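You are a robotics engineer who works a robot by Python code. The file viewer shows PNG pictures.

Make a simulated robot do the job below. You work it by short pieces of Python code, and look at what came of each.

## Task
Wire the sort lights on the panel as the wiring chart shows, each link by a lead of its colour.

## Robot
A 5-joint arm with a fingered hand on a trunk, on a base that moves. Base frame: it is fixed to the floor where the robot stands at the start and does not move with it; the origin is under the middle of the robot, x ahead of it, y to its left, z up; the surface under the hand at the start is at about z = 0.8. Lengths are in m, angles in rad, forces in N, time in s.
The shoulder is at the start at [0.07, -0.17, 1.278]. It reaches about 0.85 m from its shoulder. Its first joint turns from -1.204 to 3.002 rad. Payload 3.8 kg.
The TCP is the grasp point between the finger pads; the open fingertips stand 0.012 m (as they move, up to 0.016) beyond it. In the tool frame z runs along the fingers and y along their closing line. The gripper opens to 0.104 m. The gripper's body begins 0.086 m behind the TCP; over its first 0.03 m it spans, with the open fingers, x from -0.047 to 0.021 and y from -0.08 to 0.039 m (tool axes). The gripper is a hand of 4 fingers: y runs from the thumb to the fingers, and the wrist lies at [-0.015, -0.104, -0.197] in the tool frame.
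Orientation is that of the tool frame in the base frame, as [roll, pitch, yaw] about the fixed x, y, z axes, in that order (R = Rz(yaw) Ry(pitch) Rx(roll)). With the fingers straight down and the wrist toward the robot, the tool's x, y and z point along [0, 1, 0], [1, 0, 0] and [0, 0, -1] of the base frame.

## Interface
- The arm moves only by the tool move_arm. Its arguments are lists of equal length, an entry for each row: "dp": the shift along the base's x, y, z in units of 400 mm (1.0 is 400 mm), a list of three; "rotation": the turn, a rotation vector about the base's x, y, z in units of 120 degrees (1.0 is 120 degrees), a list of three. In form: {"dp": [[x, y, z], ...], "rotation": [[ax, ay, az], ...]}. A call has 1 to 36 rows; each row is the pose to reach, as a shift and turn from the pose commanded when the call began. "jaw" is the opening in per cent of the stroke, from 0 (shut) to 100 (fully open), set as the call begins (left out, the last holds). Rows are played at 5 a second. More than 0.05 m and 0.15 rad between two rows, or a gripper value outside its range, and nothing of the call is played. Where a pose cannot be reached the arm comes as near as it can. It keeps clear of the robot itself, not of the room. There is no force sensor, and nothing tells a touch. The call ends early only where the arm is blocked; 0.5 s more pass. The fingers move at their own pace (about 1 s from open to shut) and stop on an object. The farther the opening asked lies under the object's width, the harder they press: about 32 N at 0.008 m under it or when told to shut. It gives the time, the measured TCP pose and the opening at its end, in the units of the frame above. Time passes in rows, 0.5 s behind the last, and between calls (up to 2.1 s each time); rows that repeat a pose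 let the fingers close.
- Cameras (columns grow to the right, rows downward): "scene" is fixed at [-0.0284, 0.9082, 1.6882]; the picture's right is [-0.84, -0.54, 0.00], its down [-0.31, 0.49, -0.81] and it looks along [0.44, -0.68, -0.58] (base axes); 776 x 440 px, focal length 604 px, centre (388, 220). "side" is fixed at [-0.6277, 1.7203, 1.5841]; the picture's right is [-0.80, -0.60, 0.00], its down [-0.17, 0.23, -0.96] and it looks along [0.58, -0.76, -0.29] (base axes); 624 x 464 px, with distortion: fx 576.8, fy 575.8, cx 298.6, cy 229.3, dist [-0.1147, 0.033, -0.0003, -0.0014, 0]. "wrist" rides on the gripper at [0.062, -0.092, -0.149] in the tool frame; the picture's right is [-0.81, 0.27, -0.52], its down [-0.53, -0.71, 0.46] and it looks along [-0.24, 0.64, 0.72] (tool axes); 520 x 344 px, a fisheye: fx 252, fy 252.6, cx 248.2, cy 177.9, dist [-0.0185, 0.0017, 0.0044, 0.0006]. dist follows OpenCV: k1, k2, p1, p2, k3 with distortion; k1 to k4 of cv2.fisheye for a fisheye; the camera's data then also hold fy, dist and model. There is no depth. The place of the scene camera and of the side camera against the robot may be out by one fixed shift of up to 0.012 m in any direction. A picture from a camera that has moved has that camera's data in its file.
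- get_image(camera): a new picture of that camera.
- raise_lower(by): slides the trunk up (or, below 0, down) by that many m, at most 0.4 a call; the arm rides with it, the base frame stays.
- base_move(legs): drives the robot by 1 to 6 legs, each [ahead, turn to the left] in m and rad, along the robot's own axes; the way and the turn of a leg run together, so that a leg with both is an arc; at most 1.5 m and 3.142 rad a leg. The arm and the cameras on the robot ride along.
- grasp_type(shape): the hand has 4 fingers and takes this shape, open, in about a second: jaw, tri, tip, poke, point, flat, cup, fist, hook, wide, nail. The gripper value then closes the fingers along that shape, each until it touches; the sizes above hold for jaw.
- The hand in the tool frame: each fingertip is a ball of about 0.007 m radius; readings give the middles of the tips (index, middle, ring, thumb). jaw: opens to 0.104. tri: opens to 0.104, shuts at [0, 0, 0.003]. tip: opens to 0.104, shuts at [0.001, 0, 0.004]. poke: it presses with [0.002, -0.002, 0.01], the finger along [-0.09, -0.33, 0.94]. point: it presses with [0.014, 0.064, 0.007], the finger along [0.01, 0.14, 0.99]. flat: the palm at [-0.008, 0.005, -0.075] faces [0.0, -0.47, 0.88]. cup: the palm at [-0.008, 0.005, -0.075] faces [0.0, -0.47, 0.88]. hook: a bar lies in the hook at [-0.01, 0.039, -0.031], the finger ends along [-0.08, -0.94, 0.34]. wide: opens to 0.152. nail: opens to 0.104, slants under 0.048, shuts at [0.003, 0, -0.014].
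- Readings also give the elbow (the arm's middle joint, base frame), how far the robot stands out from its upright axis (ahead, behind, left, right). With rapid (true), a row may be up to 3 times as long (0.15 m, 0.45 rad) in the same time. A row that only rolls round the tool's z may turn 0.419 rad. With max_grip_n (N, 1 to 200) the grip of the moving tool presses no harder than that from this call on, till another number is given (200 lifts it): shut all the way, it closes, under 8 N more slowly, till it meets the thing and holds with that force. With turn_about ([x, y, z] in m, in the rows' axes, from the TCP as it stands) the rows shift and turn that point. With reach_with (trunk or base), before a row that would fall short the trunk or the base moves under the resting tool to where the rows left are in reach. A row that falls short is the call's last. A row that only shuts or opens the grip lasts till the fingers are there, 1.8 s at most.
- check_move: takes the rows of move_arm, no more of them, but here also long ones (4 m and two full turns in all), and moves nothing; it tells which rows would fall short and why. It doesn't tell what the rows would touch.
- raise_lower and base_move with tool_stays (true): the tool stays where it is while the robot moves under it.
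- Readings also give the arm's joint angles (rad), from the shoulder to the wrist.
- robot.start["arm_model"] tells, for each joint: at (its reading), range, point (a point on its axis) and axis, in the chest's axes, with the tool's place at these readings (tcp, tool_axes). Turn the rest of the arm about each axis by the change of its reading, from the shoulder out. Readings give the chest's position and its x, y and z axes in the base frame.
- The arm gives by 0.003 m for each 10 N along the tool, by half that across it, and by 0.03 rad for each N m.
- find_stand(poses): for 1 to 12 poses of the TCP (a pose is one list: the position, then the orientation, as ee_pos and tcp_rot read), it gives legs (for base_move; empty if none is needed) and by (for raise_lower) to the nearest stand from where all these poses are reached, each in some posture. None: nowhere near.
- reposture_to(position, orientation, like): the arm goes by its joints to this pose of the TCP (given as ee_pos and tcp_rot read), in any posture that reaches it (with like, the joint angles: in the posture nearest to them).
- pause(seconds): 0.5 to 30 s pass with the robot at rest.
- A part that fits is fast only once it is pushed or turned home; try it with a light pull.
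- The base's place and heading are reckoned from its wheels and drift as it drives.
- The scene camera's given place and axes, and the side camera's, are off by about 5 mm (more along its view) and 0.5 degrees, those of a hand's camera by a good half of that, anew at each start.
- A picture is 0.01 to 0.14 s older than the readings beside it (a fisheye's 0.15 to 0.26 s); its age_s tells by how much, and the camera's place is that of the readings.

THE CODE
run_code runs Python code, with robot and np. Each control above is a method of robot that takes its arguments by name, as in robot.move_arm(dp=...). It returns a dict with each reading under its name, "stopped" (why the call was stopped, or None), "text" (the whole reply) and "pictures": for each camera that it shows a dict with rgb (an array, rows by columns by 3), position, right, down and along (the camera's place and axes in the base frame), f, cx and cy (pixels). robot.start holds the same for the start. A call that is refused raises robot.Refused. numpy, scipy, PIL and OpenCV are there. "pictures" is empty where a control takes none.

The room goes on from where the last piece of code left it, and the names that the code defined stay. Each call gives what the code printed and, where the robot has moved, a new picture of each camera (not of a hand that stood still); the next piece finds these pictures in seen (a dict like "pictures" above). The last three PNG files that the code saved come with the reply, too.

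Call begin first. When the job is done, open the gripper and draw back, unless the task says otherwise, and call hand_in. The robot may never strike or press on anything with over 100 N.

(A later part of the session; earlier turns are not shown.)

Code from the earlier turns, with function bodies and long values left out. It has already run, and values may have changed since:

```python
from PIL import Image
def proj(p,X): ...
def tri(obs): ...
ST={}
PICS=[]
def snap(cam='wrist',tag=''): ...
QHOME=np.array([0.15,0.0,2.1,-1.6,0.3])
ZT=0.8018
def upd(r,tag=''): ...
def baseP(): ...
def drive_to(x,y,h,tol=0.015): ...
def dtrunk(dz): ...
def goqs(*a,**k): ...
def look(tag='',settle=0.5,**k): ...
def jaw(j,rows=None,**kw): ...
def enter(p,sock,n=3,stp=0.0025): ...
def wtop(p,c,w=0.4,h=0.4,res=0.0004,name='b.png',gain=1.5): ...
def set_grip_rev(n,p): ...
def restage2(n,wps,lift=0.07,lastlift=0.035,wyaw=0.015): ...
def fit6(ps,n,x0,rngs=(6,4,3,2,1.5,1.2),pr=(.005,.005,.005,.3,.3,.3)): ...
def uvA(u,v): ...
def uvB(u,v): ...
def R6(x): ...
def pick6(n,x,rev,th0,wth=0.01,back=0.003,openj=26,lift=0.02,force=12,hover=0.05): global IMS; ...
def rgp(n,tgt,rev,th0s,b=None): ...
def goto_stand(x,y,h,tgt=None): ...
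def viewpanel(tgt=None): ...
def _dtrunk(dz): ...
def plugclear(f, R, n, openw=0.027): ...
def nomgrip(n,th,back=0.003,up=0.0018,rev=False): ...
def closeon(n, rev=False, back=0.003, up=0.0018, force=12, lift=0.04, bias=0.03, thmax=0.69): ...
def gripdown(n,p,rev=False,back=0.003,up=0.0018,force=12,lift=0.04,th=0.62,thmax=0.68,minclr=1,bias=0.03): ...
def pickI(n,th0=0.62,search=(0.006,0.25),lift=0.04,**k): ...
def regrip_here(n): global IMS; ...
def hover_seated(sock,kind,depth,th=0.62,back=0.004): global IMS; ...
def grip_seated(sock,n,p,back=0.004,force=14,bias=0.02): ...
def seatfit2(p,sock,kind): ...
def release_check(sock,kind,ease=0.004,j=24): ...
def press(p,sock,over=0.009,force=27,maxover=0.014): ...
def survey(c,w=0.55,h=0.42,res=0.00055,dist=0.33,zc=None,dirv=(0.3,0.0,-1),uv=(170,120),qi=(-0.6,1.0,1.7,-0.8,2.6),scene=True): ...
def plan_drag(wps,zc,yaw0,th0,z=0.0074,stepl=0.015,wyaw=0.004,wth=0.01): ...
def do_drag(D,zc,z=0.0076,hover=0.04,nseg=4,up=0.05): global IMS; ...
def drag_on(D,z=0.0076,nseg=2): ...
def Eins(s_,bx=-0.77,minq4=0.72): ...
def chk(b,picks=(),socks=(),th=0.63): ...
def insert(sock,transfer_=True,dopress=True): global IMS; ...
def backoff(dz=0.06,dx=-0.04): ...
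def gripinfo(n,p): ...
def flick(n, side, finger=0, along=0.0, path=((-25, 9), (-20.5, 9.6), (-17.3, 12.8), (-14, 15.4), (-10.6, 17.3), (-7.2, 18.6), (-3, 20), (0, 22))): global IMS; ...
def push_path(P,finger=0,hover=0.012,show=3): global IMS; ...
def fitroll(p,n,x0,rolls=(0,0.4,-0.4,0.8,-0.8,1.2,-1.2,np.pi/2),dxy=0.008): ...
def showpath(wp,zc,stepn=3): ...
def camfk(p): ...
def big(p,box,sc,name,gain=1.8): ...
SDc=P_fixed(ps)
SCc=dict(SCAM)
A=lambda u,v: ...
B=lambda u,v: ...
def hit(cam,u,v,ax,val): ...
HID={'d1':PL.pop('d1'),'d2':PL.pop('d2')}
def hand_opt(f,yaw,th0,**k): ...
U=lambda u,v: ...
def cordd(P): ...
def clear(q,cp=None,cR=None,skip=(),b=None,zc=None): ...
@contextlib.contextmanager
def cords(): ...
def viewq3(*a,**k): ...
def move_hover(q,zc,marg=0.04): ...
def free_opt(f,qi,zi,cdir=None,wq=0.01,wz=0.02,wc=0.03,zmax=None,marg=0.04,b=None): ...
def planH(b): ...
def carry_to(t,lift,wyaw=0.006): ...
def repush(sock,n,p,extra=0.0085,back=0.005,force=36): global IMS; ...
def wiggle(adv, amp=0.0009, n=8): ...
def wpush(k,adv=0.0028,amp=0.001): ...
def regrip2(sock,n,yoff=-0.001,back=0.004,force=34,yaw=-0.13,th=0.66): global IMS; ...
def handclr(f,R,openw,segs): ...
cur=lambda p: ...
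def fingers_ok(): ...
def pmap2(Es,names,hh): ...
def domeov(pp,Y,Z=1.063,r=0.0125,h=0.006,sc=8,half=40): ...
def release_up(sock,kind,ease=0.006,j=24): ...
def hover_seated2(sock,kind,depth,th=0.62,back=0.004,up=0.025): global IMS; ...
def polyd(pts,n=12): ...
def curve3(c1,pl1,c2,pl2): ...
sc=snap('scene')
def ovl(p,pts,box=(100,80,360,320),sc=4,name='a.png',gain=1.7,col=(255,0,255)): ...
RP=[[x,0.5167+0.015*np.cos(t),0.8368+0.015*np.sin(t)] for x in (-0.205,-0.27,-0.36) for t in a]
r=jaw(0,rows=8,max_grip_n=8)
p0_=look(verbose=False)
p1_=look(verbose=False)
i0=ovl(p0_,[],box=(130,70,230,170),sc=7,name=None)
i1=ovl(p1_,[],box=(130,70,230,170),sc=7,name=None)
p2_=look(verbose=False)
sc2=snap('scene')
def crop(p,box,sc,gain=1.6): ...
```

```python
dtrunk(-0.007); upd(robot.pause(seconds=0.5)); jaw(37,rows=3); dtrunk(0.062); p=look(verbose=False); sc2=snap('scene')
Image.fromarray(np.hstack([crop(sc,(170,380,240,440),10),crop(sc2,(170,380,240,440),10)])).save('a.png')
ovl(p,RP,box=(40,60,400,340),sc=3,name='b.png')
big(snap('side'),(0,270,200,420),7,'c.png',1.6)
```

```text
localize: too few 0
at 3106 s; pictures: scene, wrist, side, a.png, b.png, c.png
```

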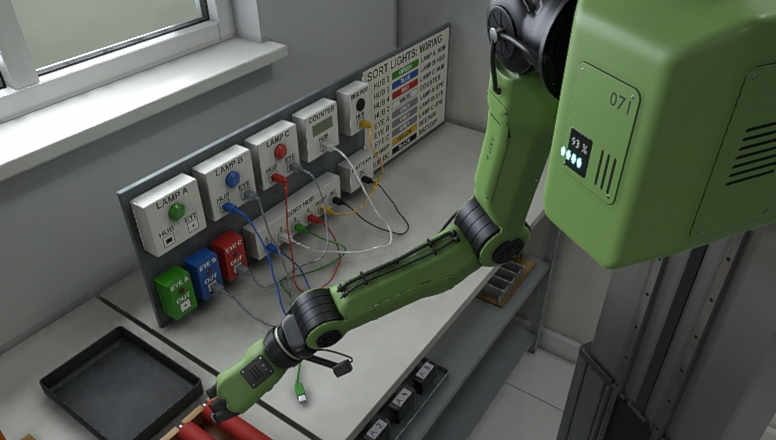

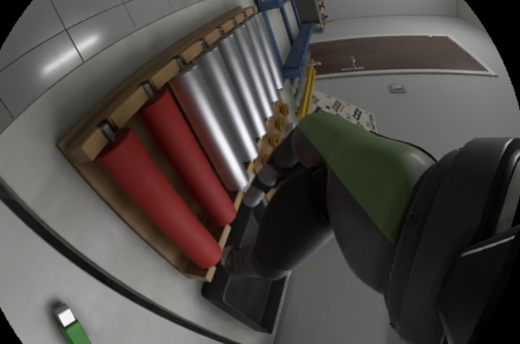

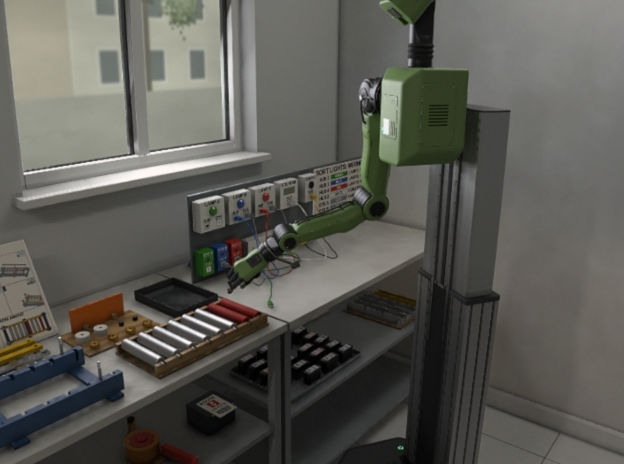

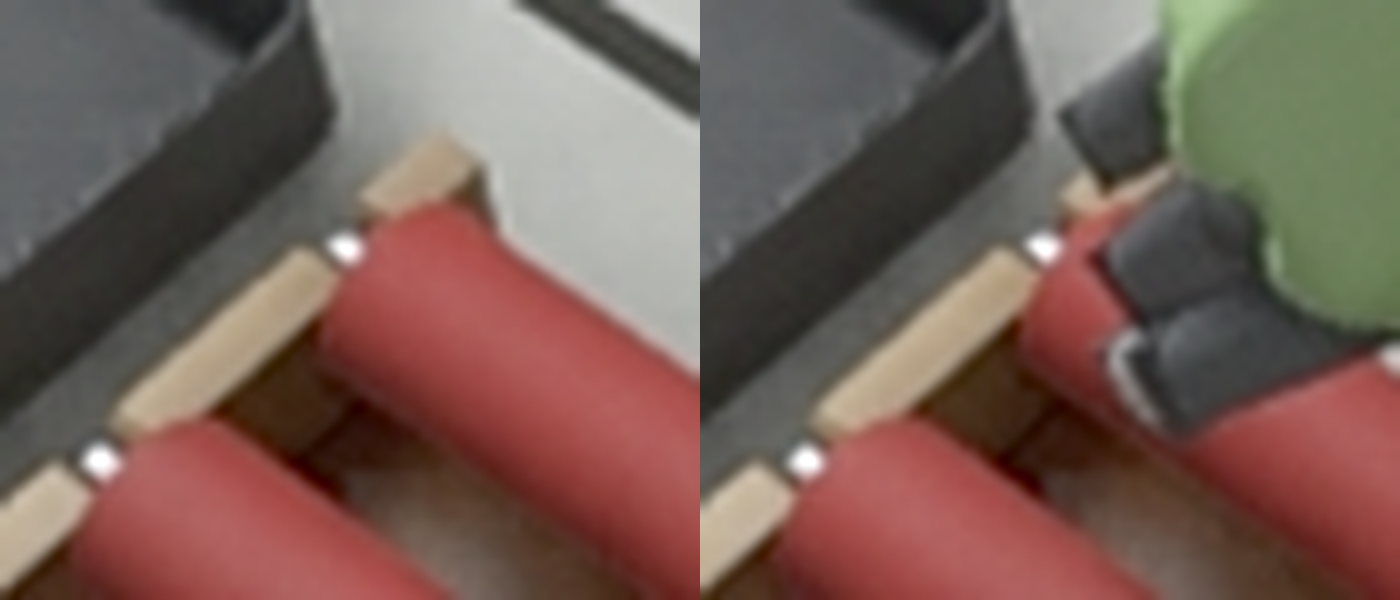

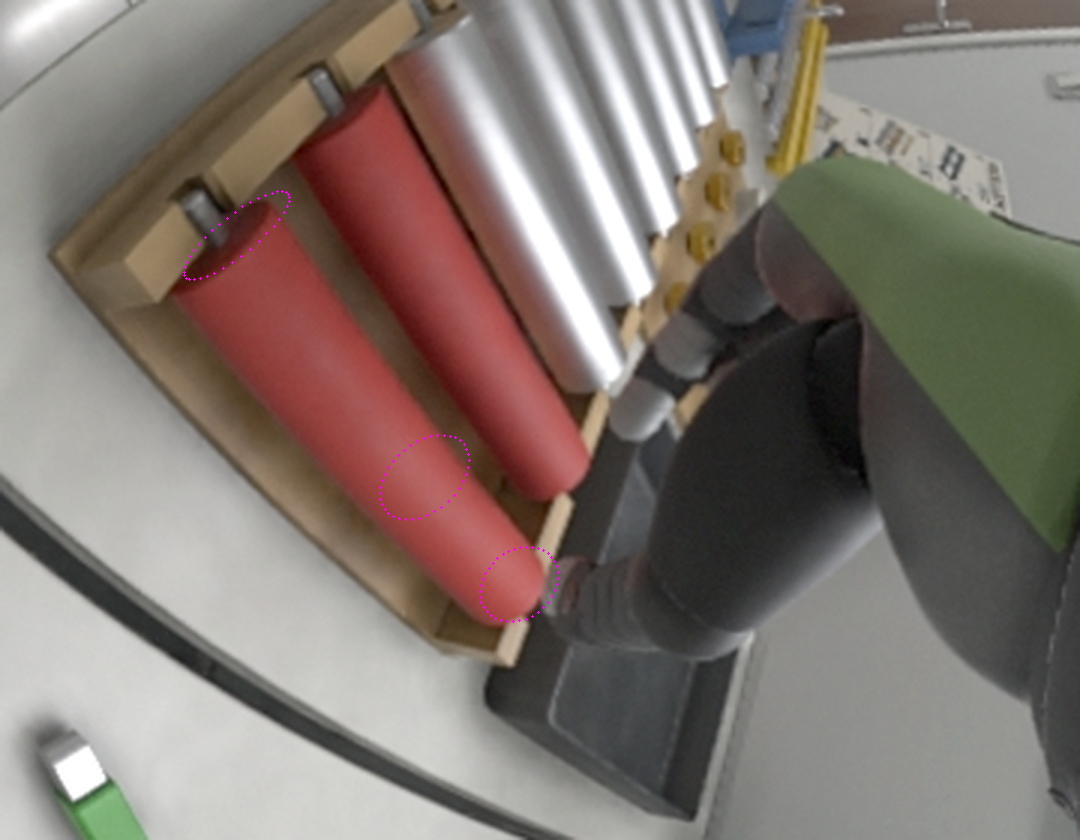

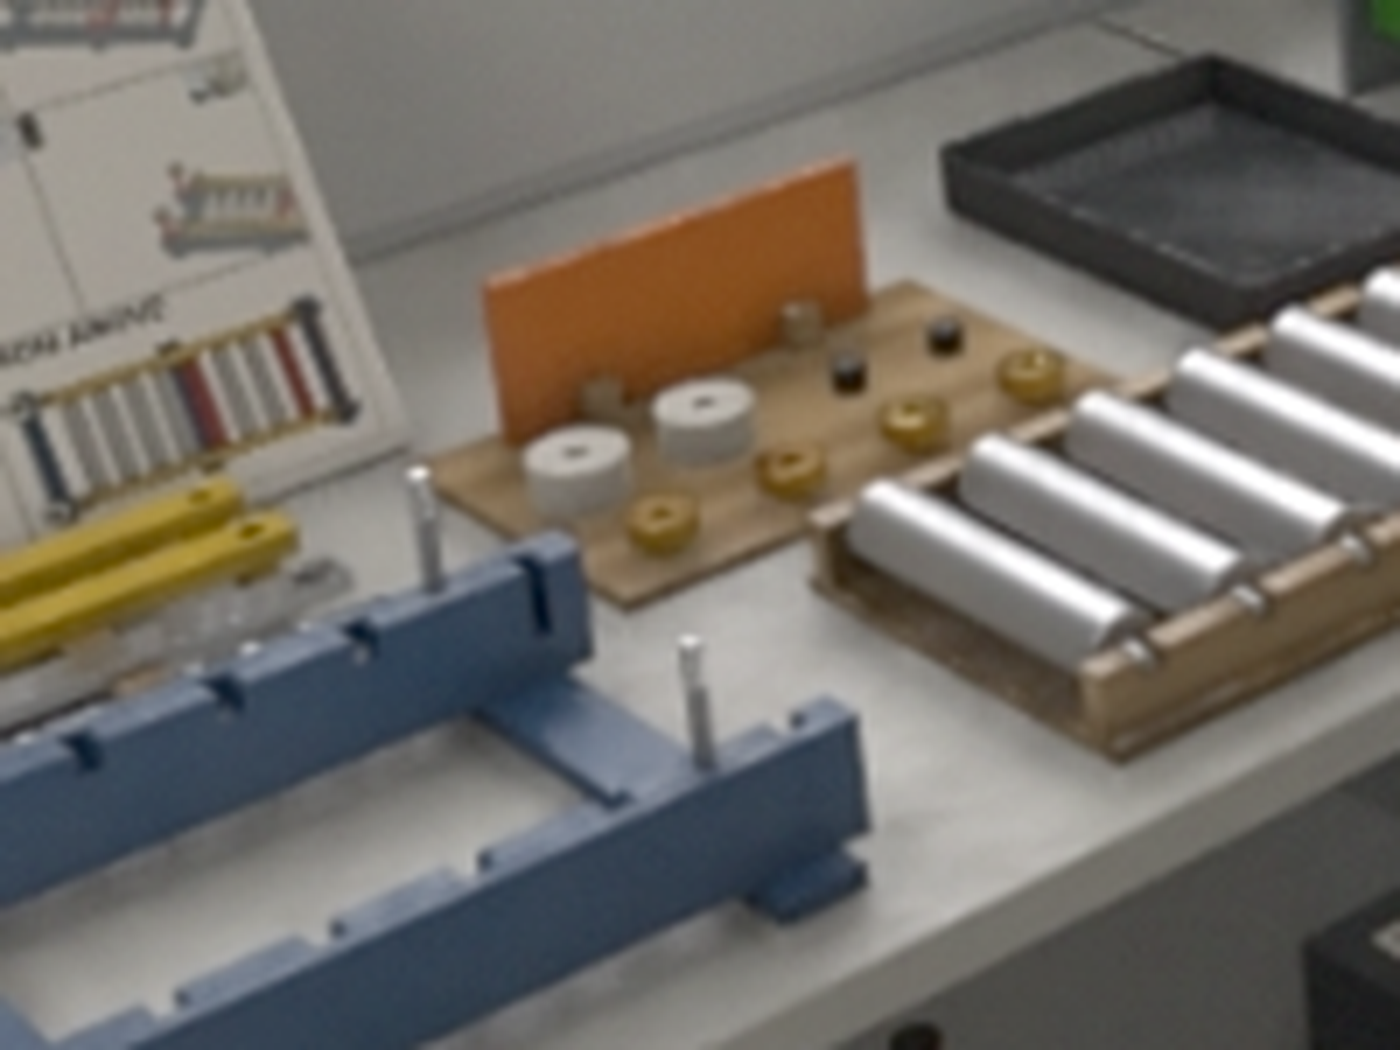

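```python
c=[(i,pp) for i,pp in enumerate(PICS) if pp['cam']=='wrist' and 'P' in pp and pp['P']['position'][0]>0.02]
print([(i,np.round(pp['P']['position'],3).tolist(),pp.get('ok')) for i,pp in c]); print(SCc['position'],SDc['position'],HID)
for k,(i,pp) in enumerate(c[-2:]): big(pp,(0,0,520,344),3,'ab'[k]+'.png',2.0)
wtop(c[-1][1],(0.14,0.15),0.7,0.3,0.0005,name='c.png',gain=2.2)
```

```text
[(478, [0.042, 0.257, 1.446], None)]
[-0.8263  0.8719  1.683 ] [-1.4693  1.655   1.5841] {'d1': [0.105, 0.178, 1.95], 'd2': [0.145, 0.192, 1.8]}
at 3106 s; pictures: a.png, c.png
```

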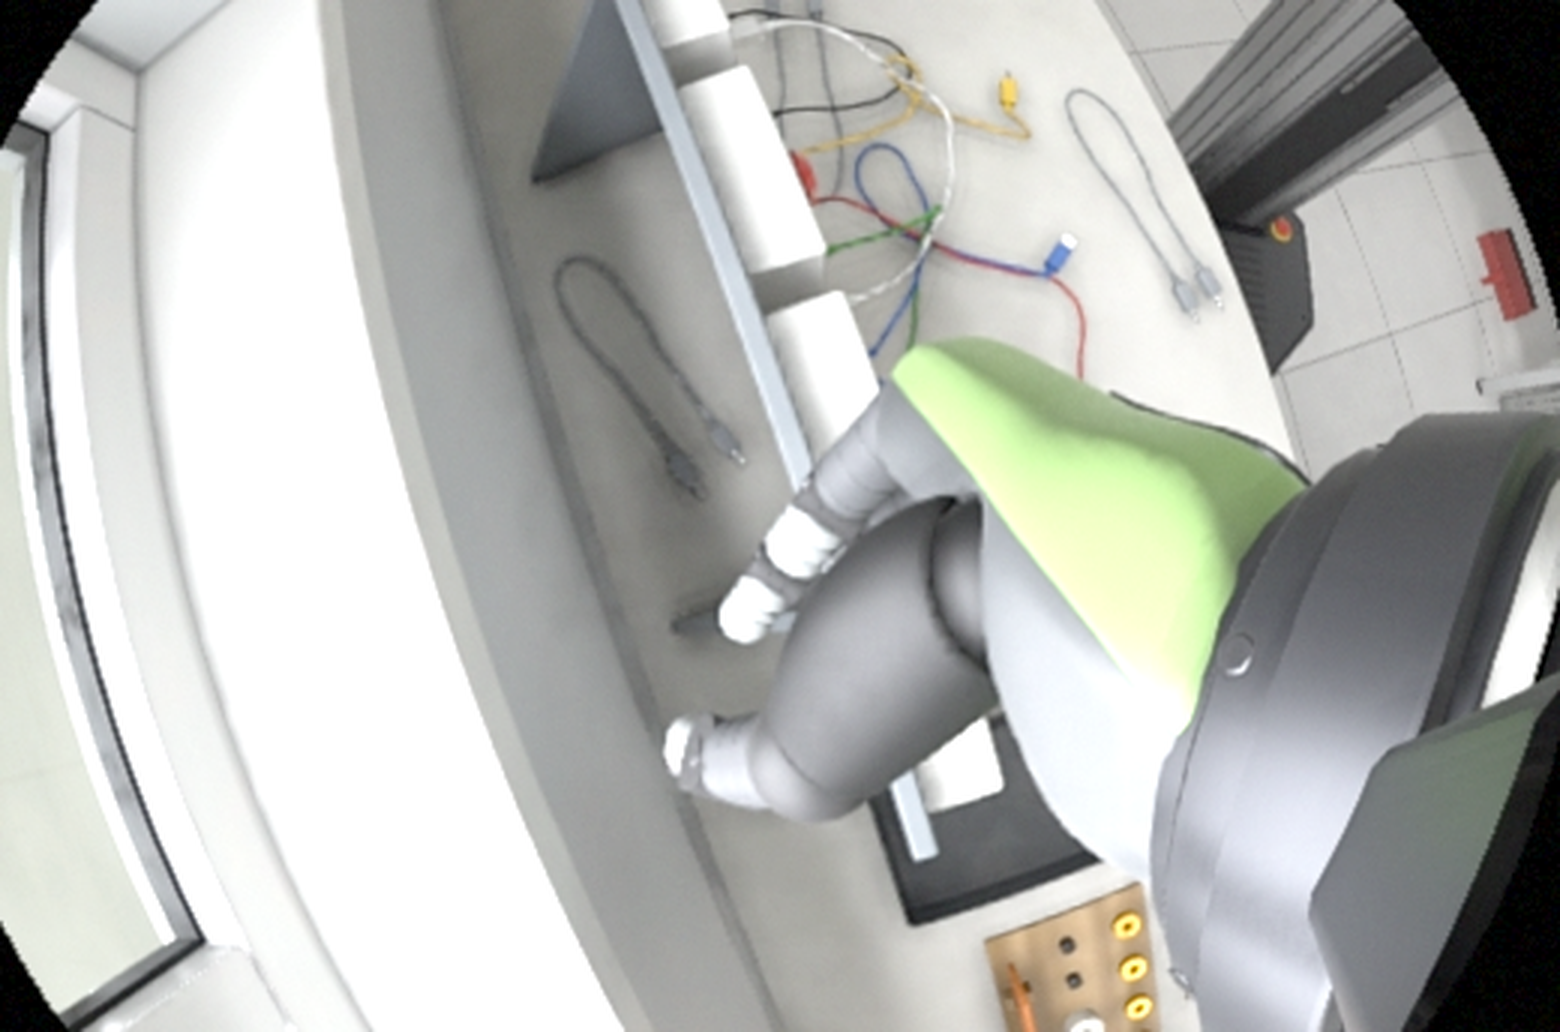

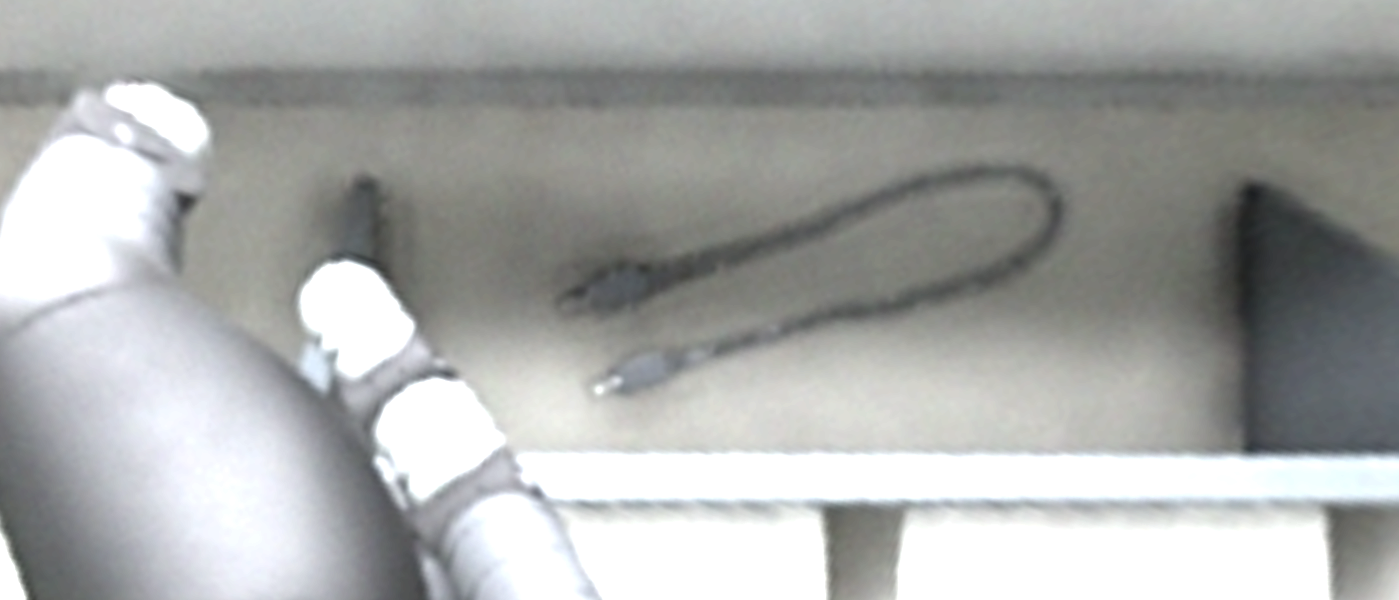

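```python
goqs([np.array([-0.05,0.1,1.95,-1.2,-0.1])]); move_hover(np.array(QHOME),1.47)
drive_to(-0.79,0.98,0.9)
```

```text
  path [(0.162, 'tip'), (0.203, 'tip')] ends (0.187, 'tip') (0.276, 'tip')
base [-0.7836  0.9687  0.8952] t 3118.8
at 3119 s; pictures: scene, wrist, side
```

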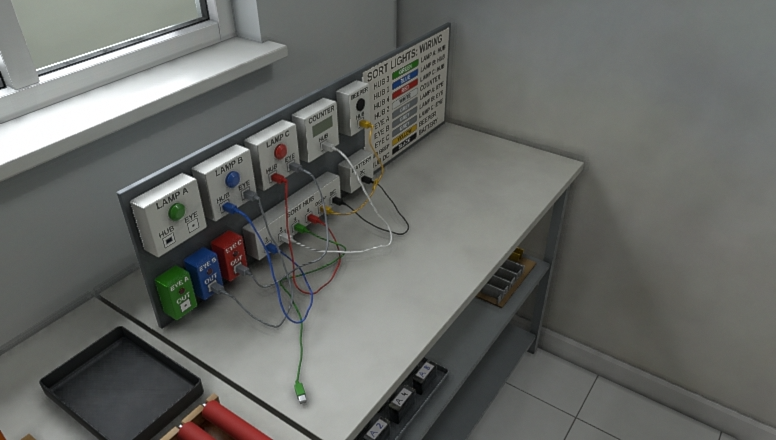

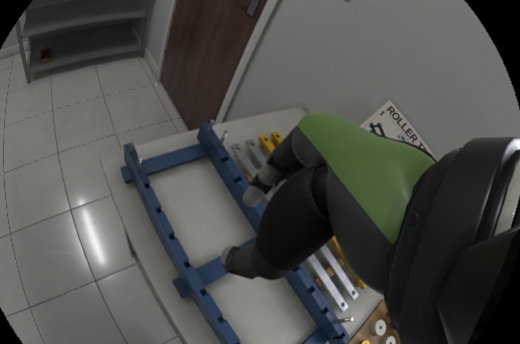

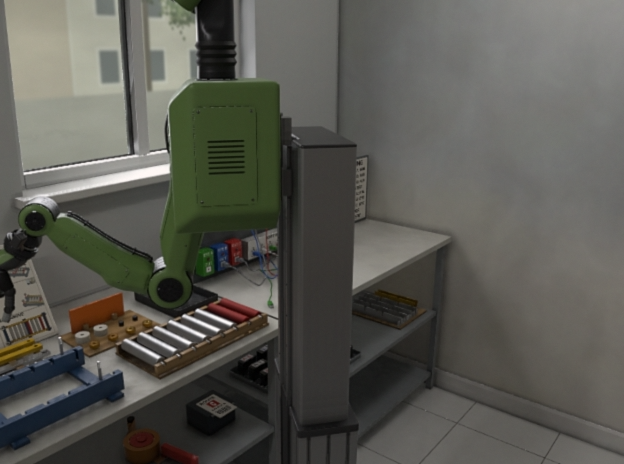

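```python
V=[]
for tgt,dirv,uv,qi in [([-0.08,1.27,ZT],(0.45,0.1,-1),(150,130),[0.2,0.5,1.7,-1.3,1.8]),([-0.08,1.2,ZT],(0.5,0.5,-1),(150,130),[0.2,0.3,1.7,-1.3,-0.8])]:
    q=viewq3(tgt,0.42,dirv,uv=uv,qi=qi,zc=1.47,marg=0.08); V.append(q); showpath([q],1.47,stepn=6)
```

```text
view q [ 0.24  0.21  1.65 -1.72  1.78] tcp [-0.261  1.208  0.999] cam [-0.252  1.232  1.183] pix [150. 130.] [(0.117, 'tip'), (0.491, 'upper'), (1.617, 'upper')]
[ 0.16  0.01  2.07 -1.6   0.39] [-0.356  1.268  1.092] maxX -0.288 [(0.22, 'tip'), (0.718, 'upper'), (1.628, 'upper')]
[ 0.19  0.09  1.91 -1.65  0.91] [-0.33   1.257  1.054] maxX -0.255 [(0.177, 'tip'), (0.696, 'upper'), (1.624, 'upper')]
[ 0.22  0.16  1.75 -1.69  1.44] [-0.291  1.233  1.02 ] maxX -0.228 [(0.139, 'tip'), (0.671, 'upper'), (1.62, 'upper')]
[ 0.24  0.21  1.65 -1.72  1.78] [-0.261  1.208  0.999] maxX -0.214 [(0.117, 'tip'), (0.656, 'upper'), (1.617, 'upper')]
view q [ 0.05  0.42  1.82 -1.08 -1.11] tcp [-0.151  1.14   1.063] cam [-0.308  1.067  1.129] pix [151. 124.] [(0.182, 'tip'), (0.406, 'upper'), (1.546, 'upper')]
[ 0.14  0.02  2.08 -1.57  0.22] [-0.349  1.262  1.092] maxX -0.288 [(0.221, 'tip'), (0.716, 'upper'), (1.626, 'upper')]
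[ 0.11  0.16  1.99 -1.39 -0.25] [-0.28   1.219  1.065] maxX -0.245 [(0.194, 'tip'), (0.668, 'upper'), (1.606, 'upper')]
[ 0.08  0.3   1.9  -1.22 -0.72] [-0.208  1.174  1.056] maxX -0.194 [(0.181, 'tip'), (0.621, 'upper'), (1.577, 'upper')]
[ 0.05  0.42  1.82 -1.08 -1.11] [-0.151  1.14   1.063] maxX -0.140 [(0.182, 'tip'), (0.583, 'upper'), (1.546, 'upper')]
at 3119 s; pictures: none, as the robot has not moved
```

```python
goqs([V[0]]); pB0=look(); wtop(pB0,(-0.1,1.27),0.7,0.5,0.0005,name='a.png',gain=1.6)
goqs([np.array(QHOME),V[1]]); pB1=look(); wtop(pB1,(-0.1,1.27),0.7,0.5,0.0005,name='b.png',gain=1.6)
big(pB1,(0,0,400,344),3,'c.png')
```

```text
localize: too few 0
localize: too few 0
at 3132 s; pictures: scene, wrist, side, a.png, b.png, c.png
```

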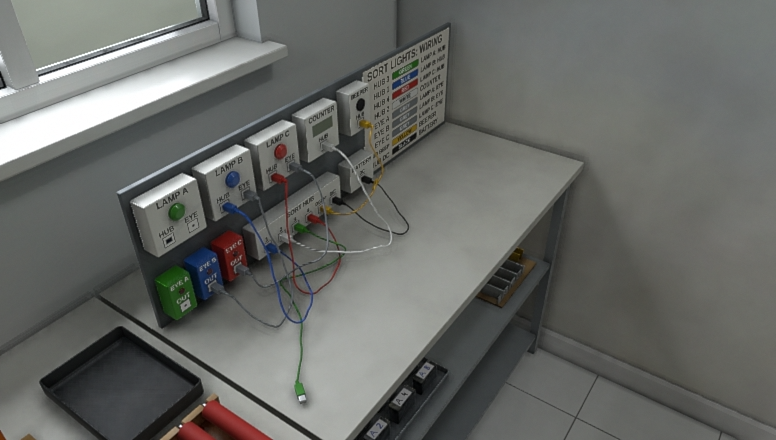

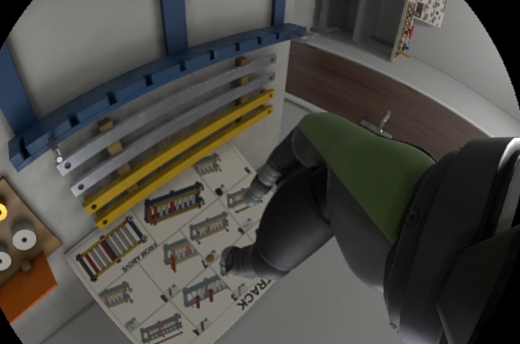

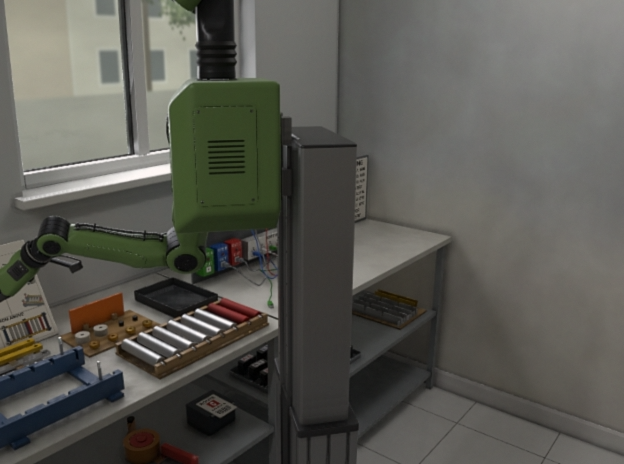

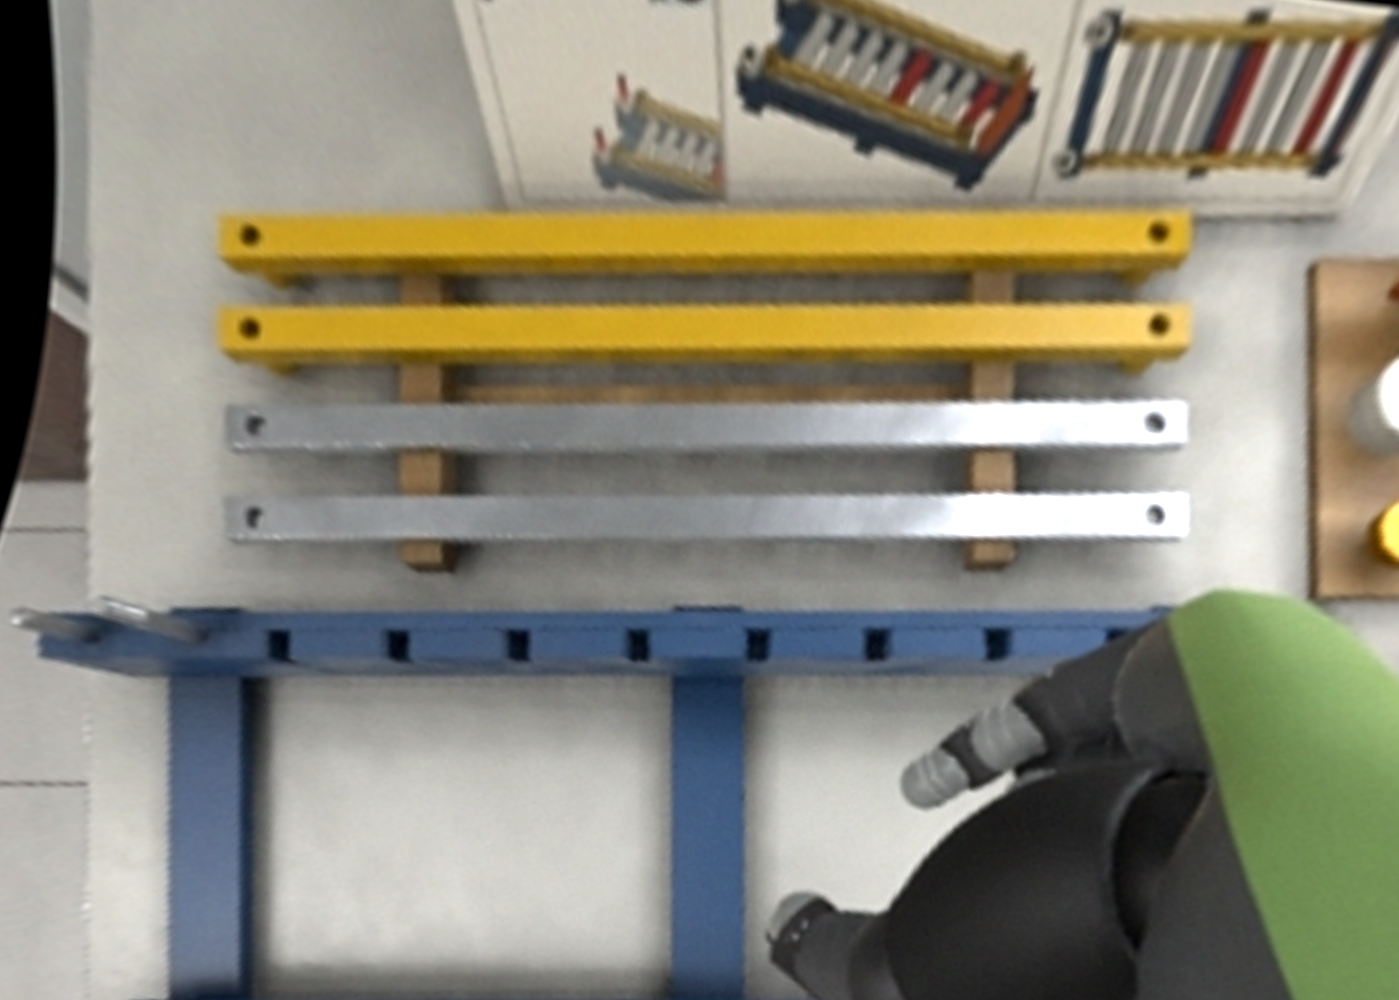

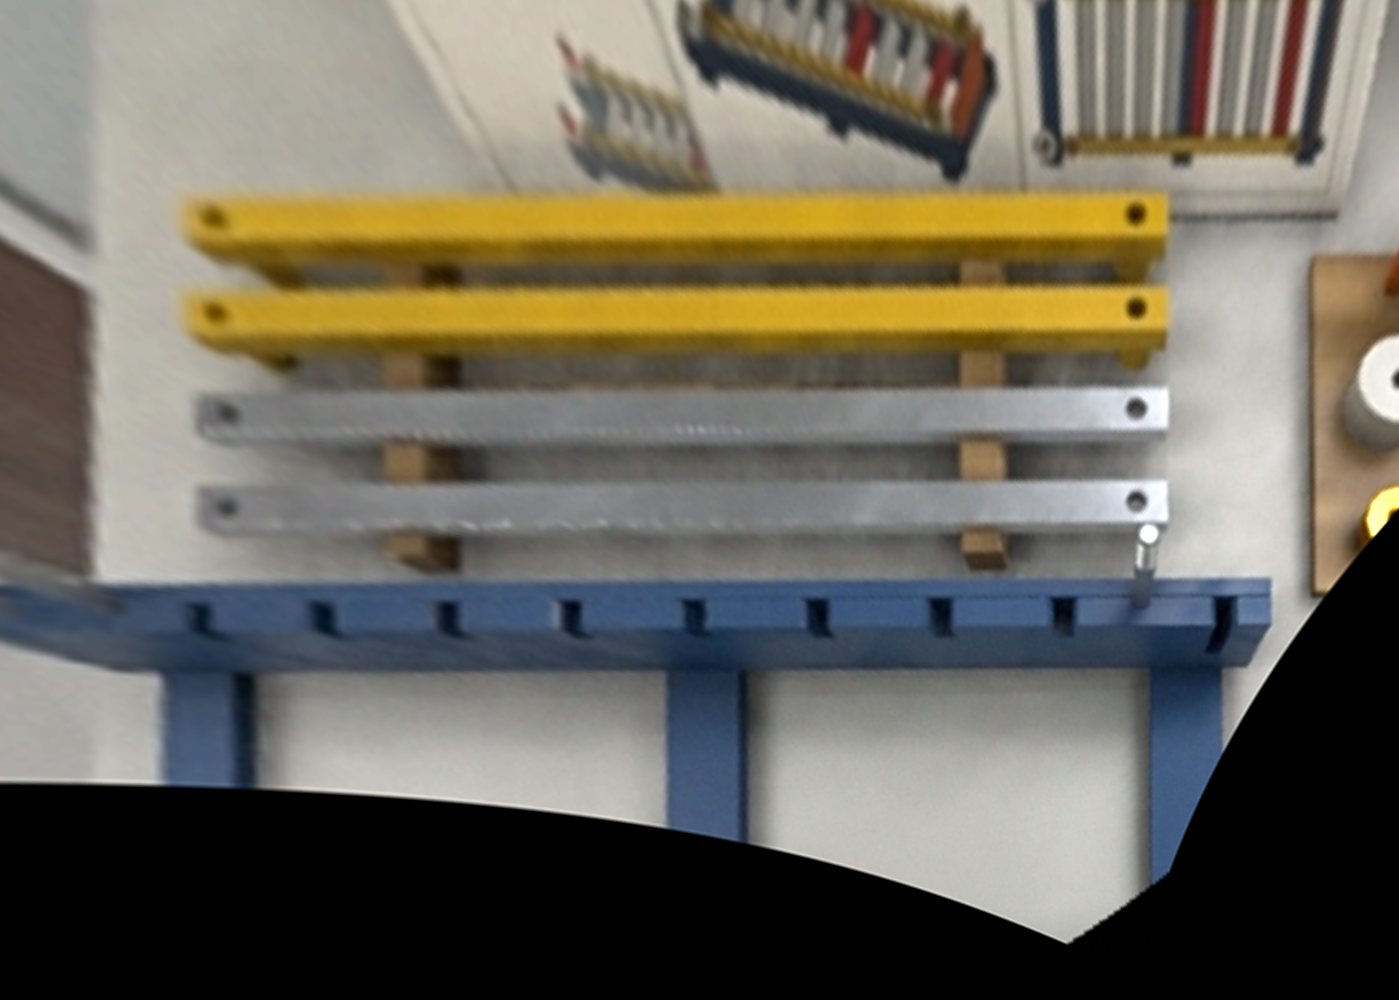

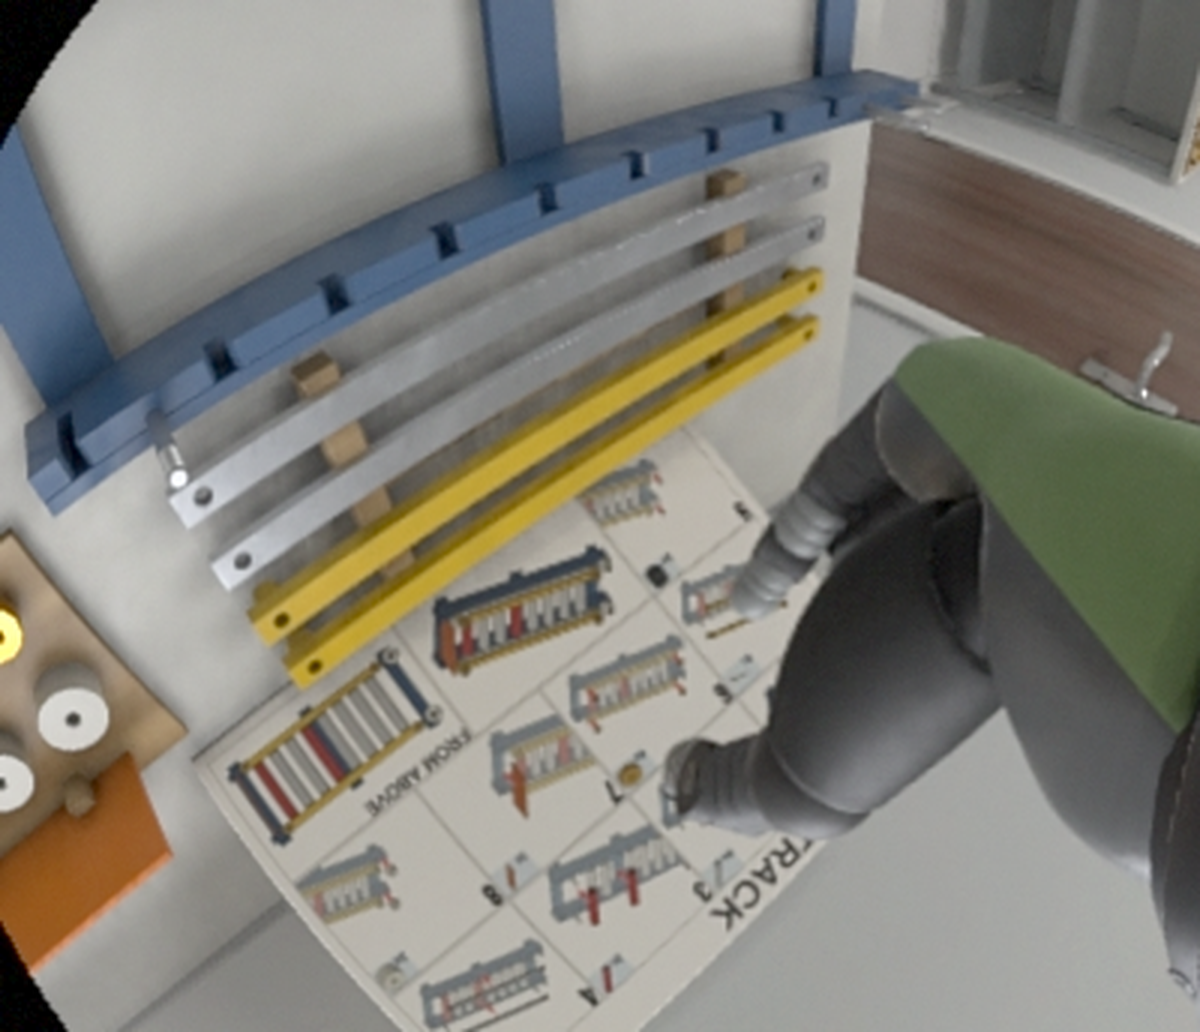

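```python
def tvw(u,v,c=(-0.1,1.27),res=0.0005,W=1400,H=1000): return np.array([c[0]+(H/2-v)*res,c[1]+(W/2-u)*res,ZT+0.0065])
def tri2(a,b_):
    u0=proj(pB0['P'],tvw(*a)[None])[0];u1=proj(pB1['P'],tvw(*b_)[None])[0]; X,e=tri([(pB0['P'],u0),(pB1['P'],u1)]); return X,np.abs(e).max()
HOLE={}
for n,a,b_ in [('y2R',(1159,232),(1136,214)),('y2L',(249,235),(213,218)),('y1R',(1159,325),(1136,307)),('y1L',(249,328),(213,314)),('g2R',(1155,422),(1137,408)),('g2L',(254,425),(226,413)),('g1R',(1155,514),(1137,500)),('g1L',(254,517),(226,508)),('restR',(990,555),(982,545)),('restL',(423,555),(405,548)),('woodcorner',(1313,596),(1314,594)),('slot',(997,640),(940,612))]:
    HOLE[n],e=tri2(a,b_); print(n,HOLE[n].round(4),e)
print(pB0['P']['position'],pB1['P']['position'],baseP())
Image.fromarray(np.hstack([crop(pB1,(60,150,140,240),9,1.7),crop(pB1,(225,45,305,135),9,1.7)])).save('a.png')
big(snap('side'),(0,325,70,385),16,'b.png',1.7)
```

```text
y2R [0.0147 1.0533 0.8339] 0.2
y2L [0.0124 1.4768 0.8347] 0.0
y1R [-0.0287  1.0534  0.8343] 0.3
y1L [-0.0312  1.4769  0.8346] 0.2
g2R [-0.0712  1.0528  0.8294] 0.4
g2L [-0.073   1.4782  0.8293] 0.1
g1R [-0.1147  1.0529  0.8298] 0.6
g1L [-0.1168  1.4785  0.8291] 0.2
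restR [-0.1299  1.1274  0.8189] 0.9
restL [-0.1324  1.4015  0.8229] 0.0
woodcorner [-0.1477  0.9634  0.8087] 0.4
slot [-0.1811  1.1366  0.8606] 0.4
[-0.2527  1.2312  1.1825] [-0.3075  1.0668  1.1305] [-0.783   0.9674  0.8957]
at 3132 s; pictures: a.png, b.png
```

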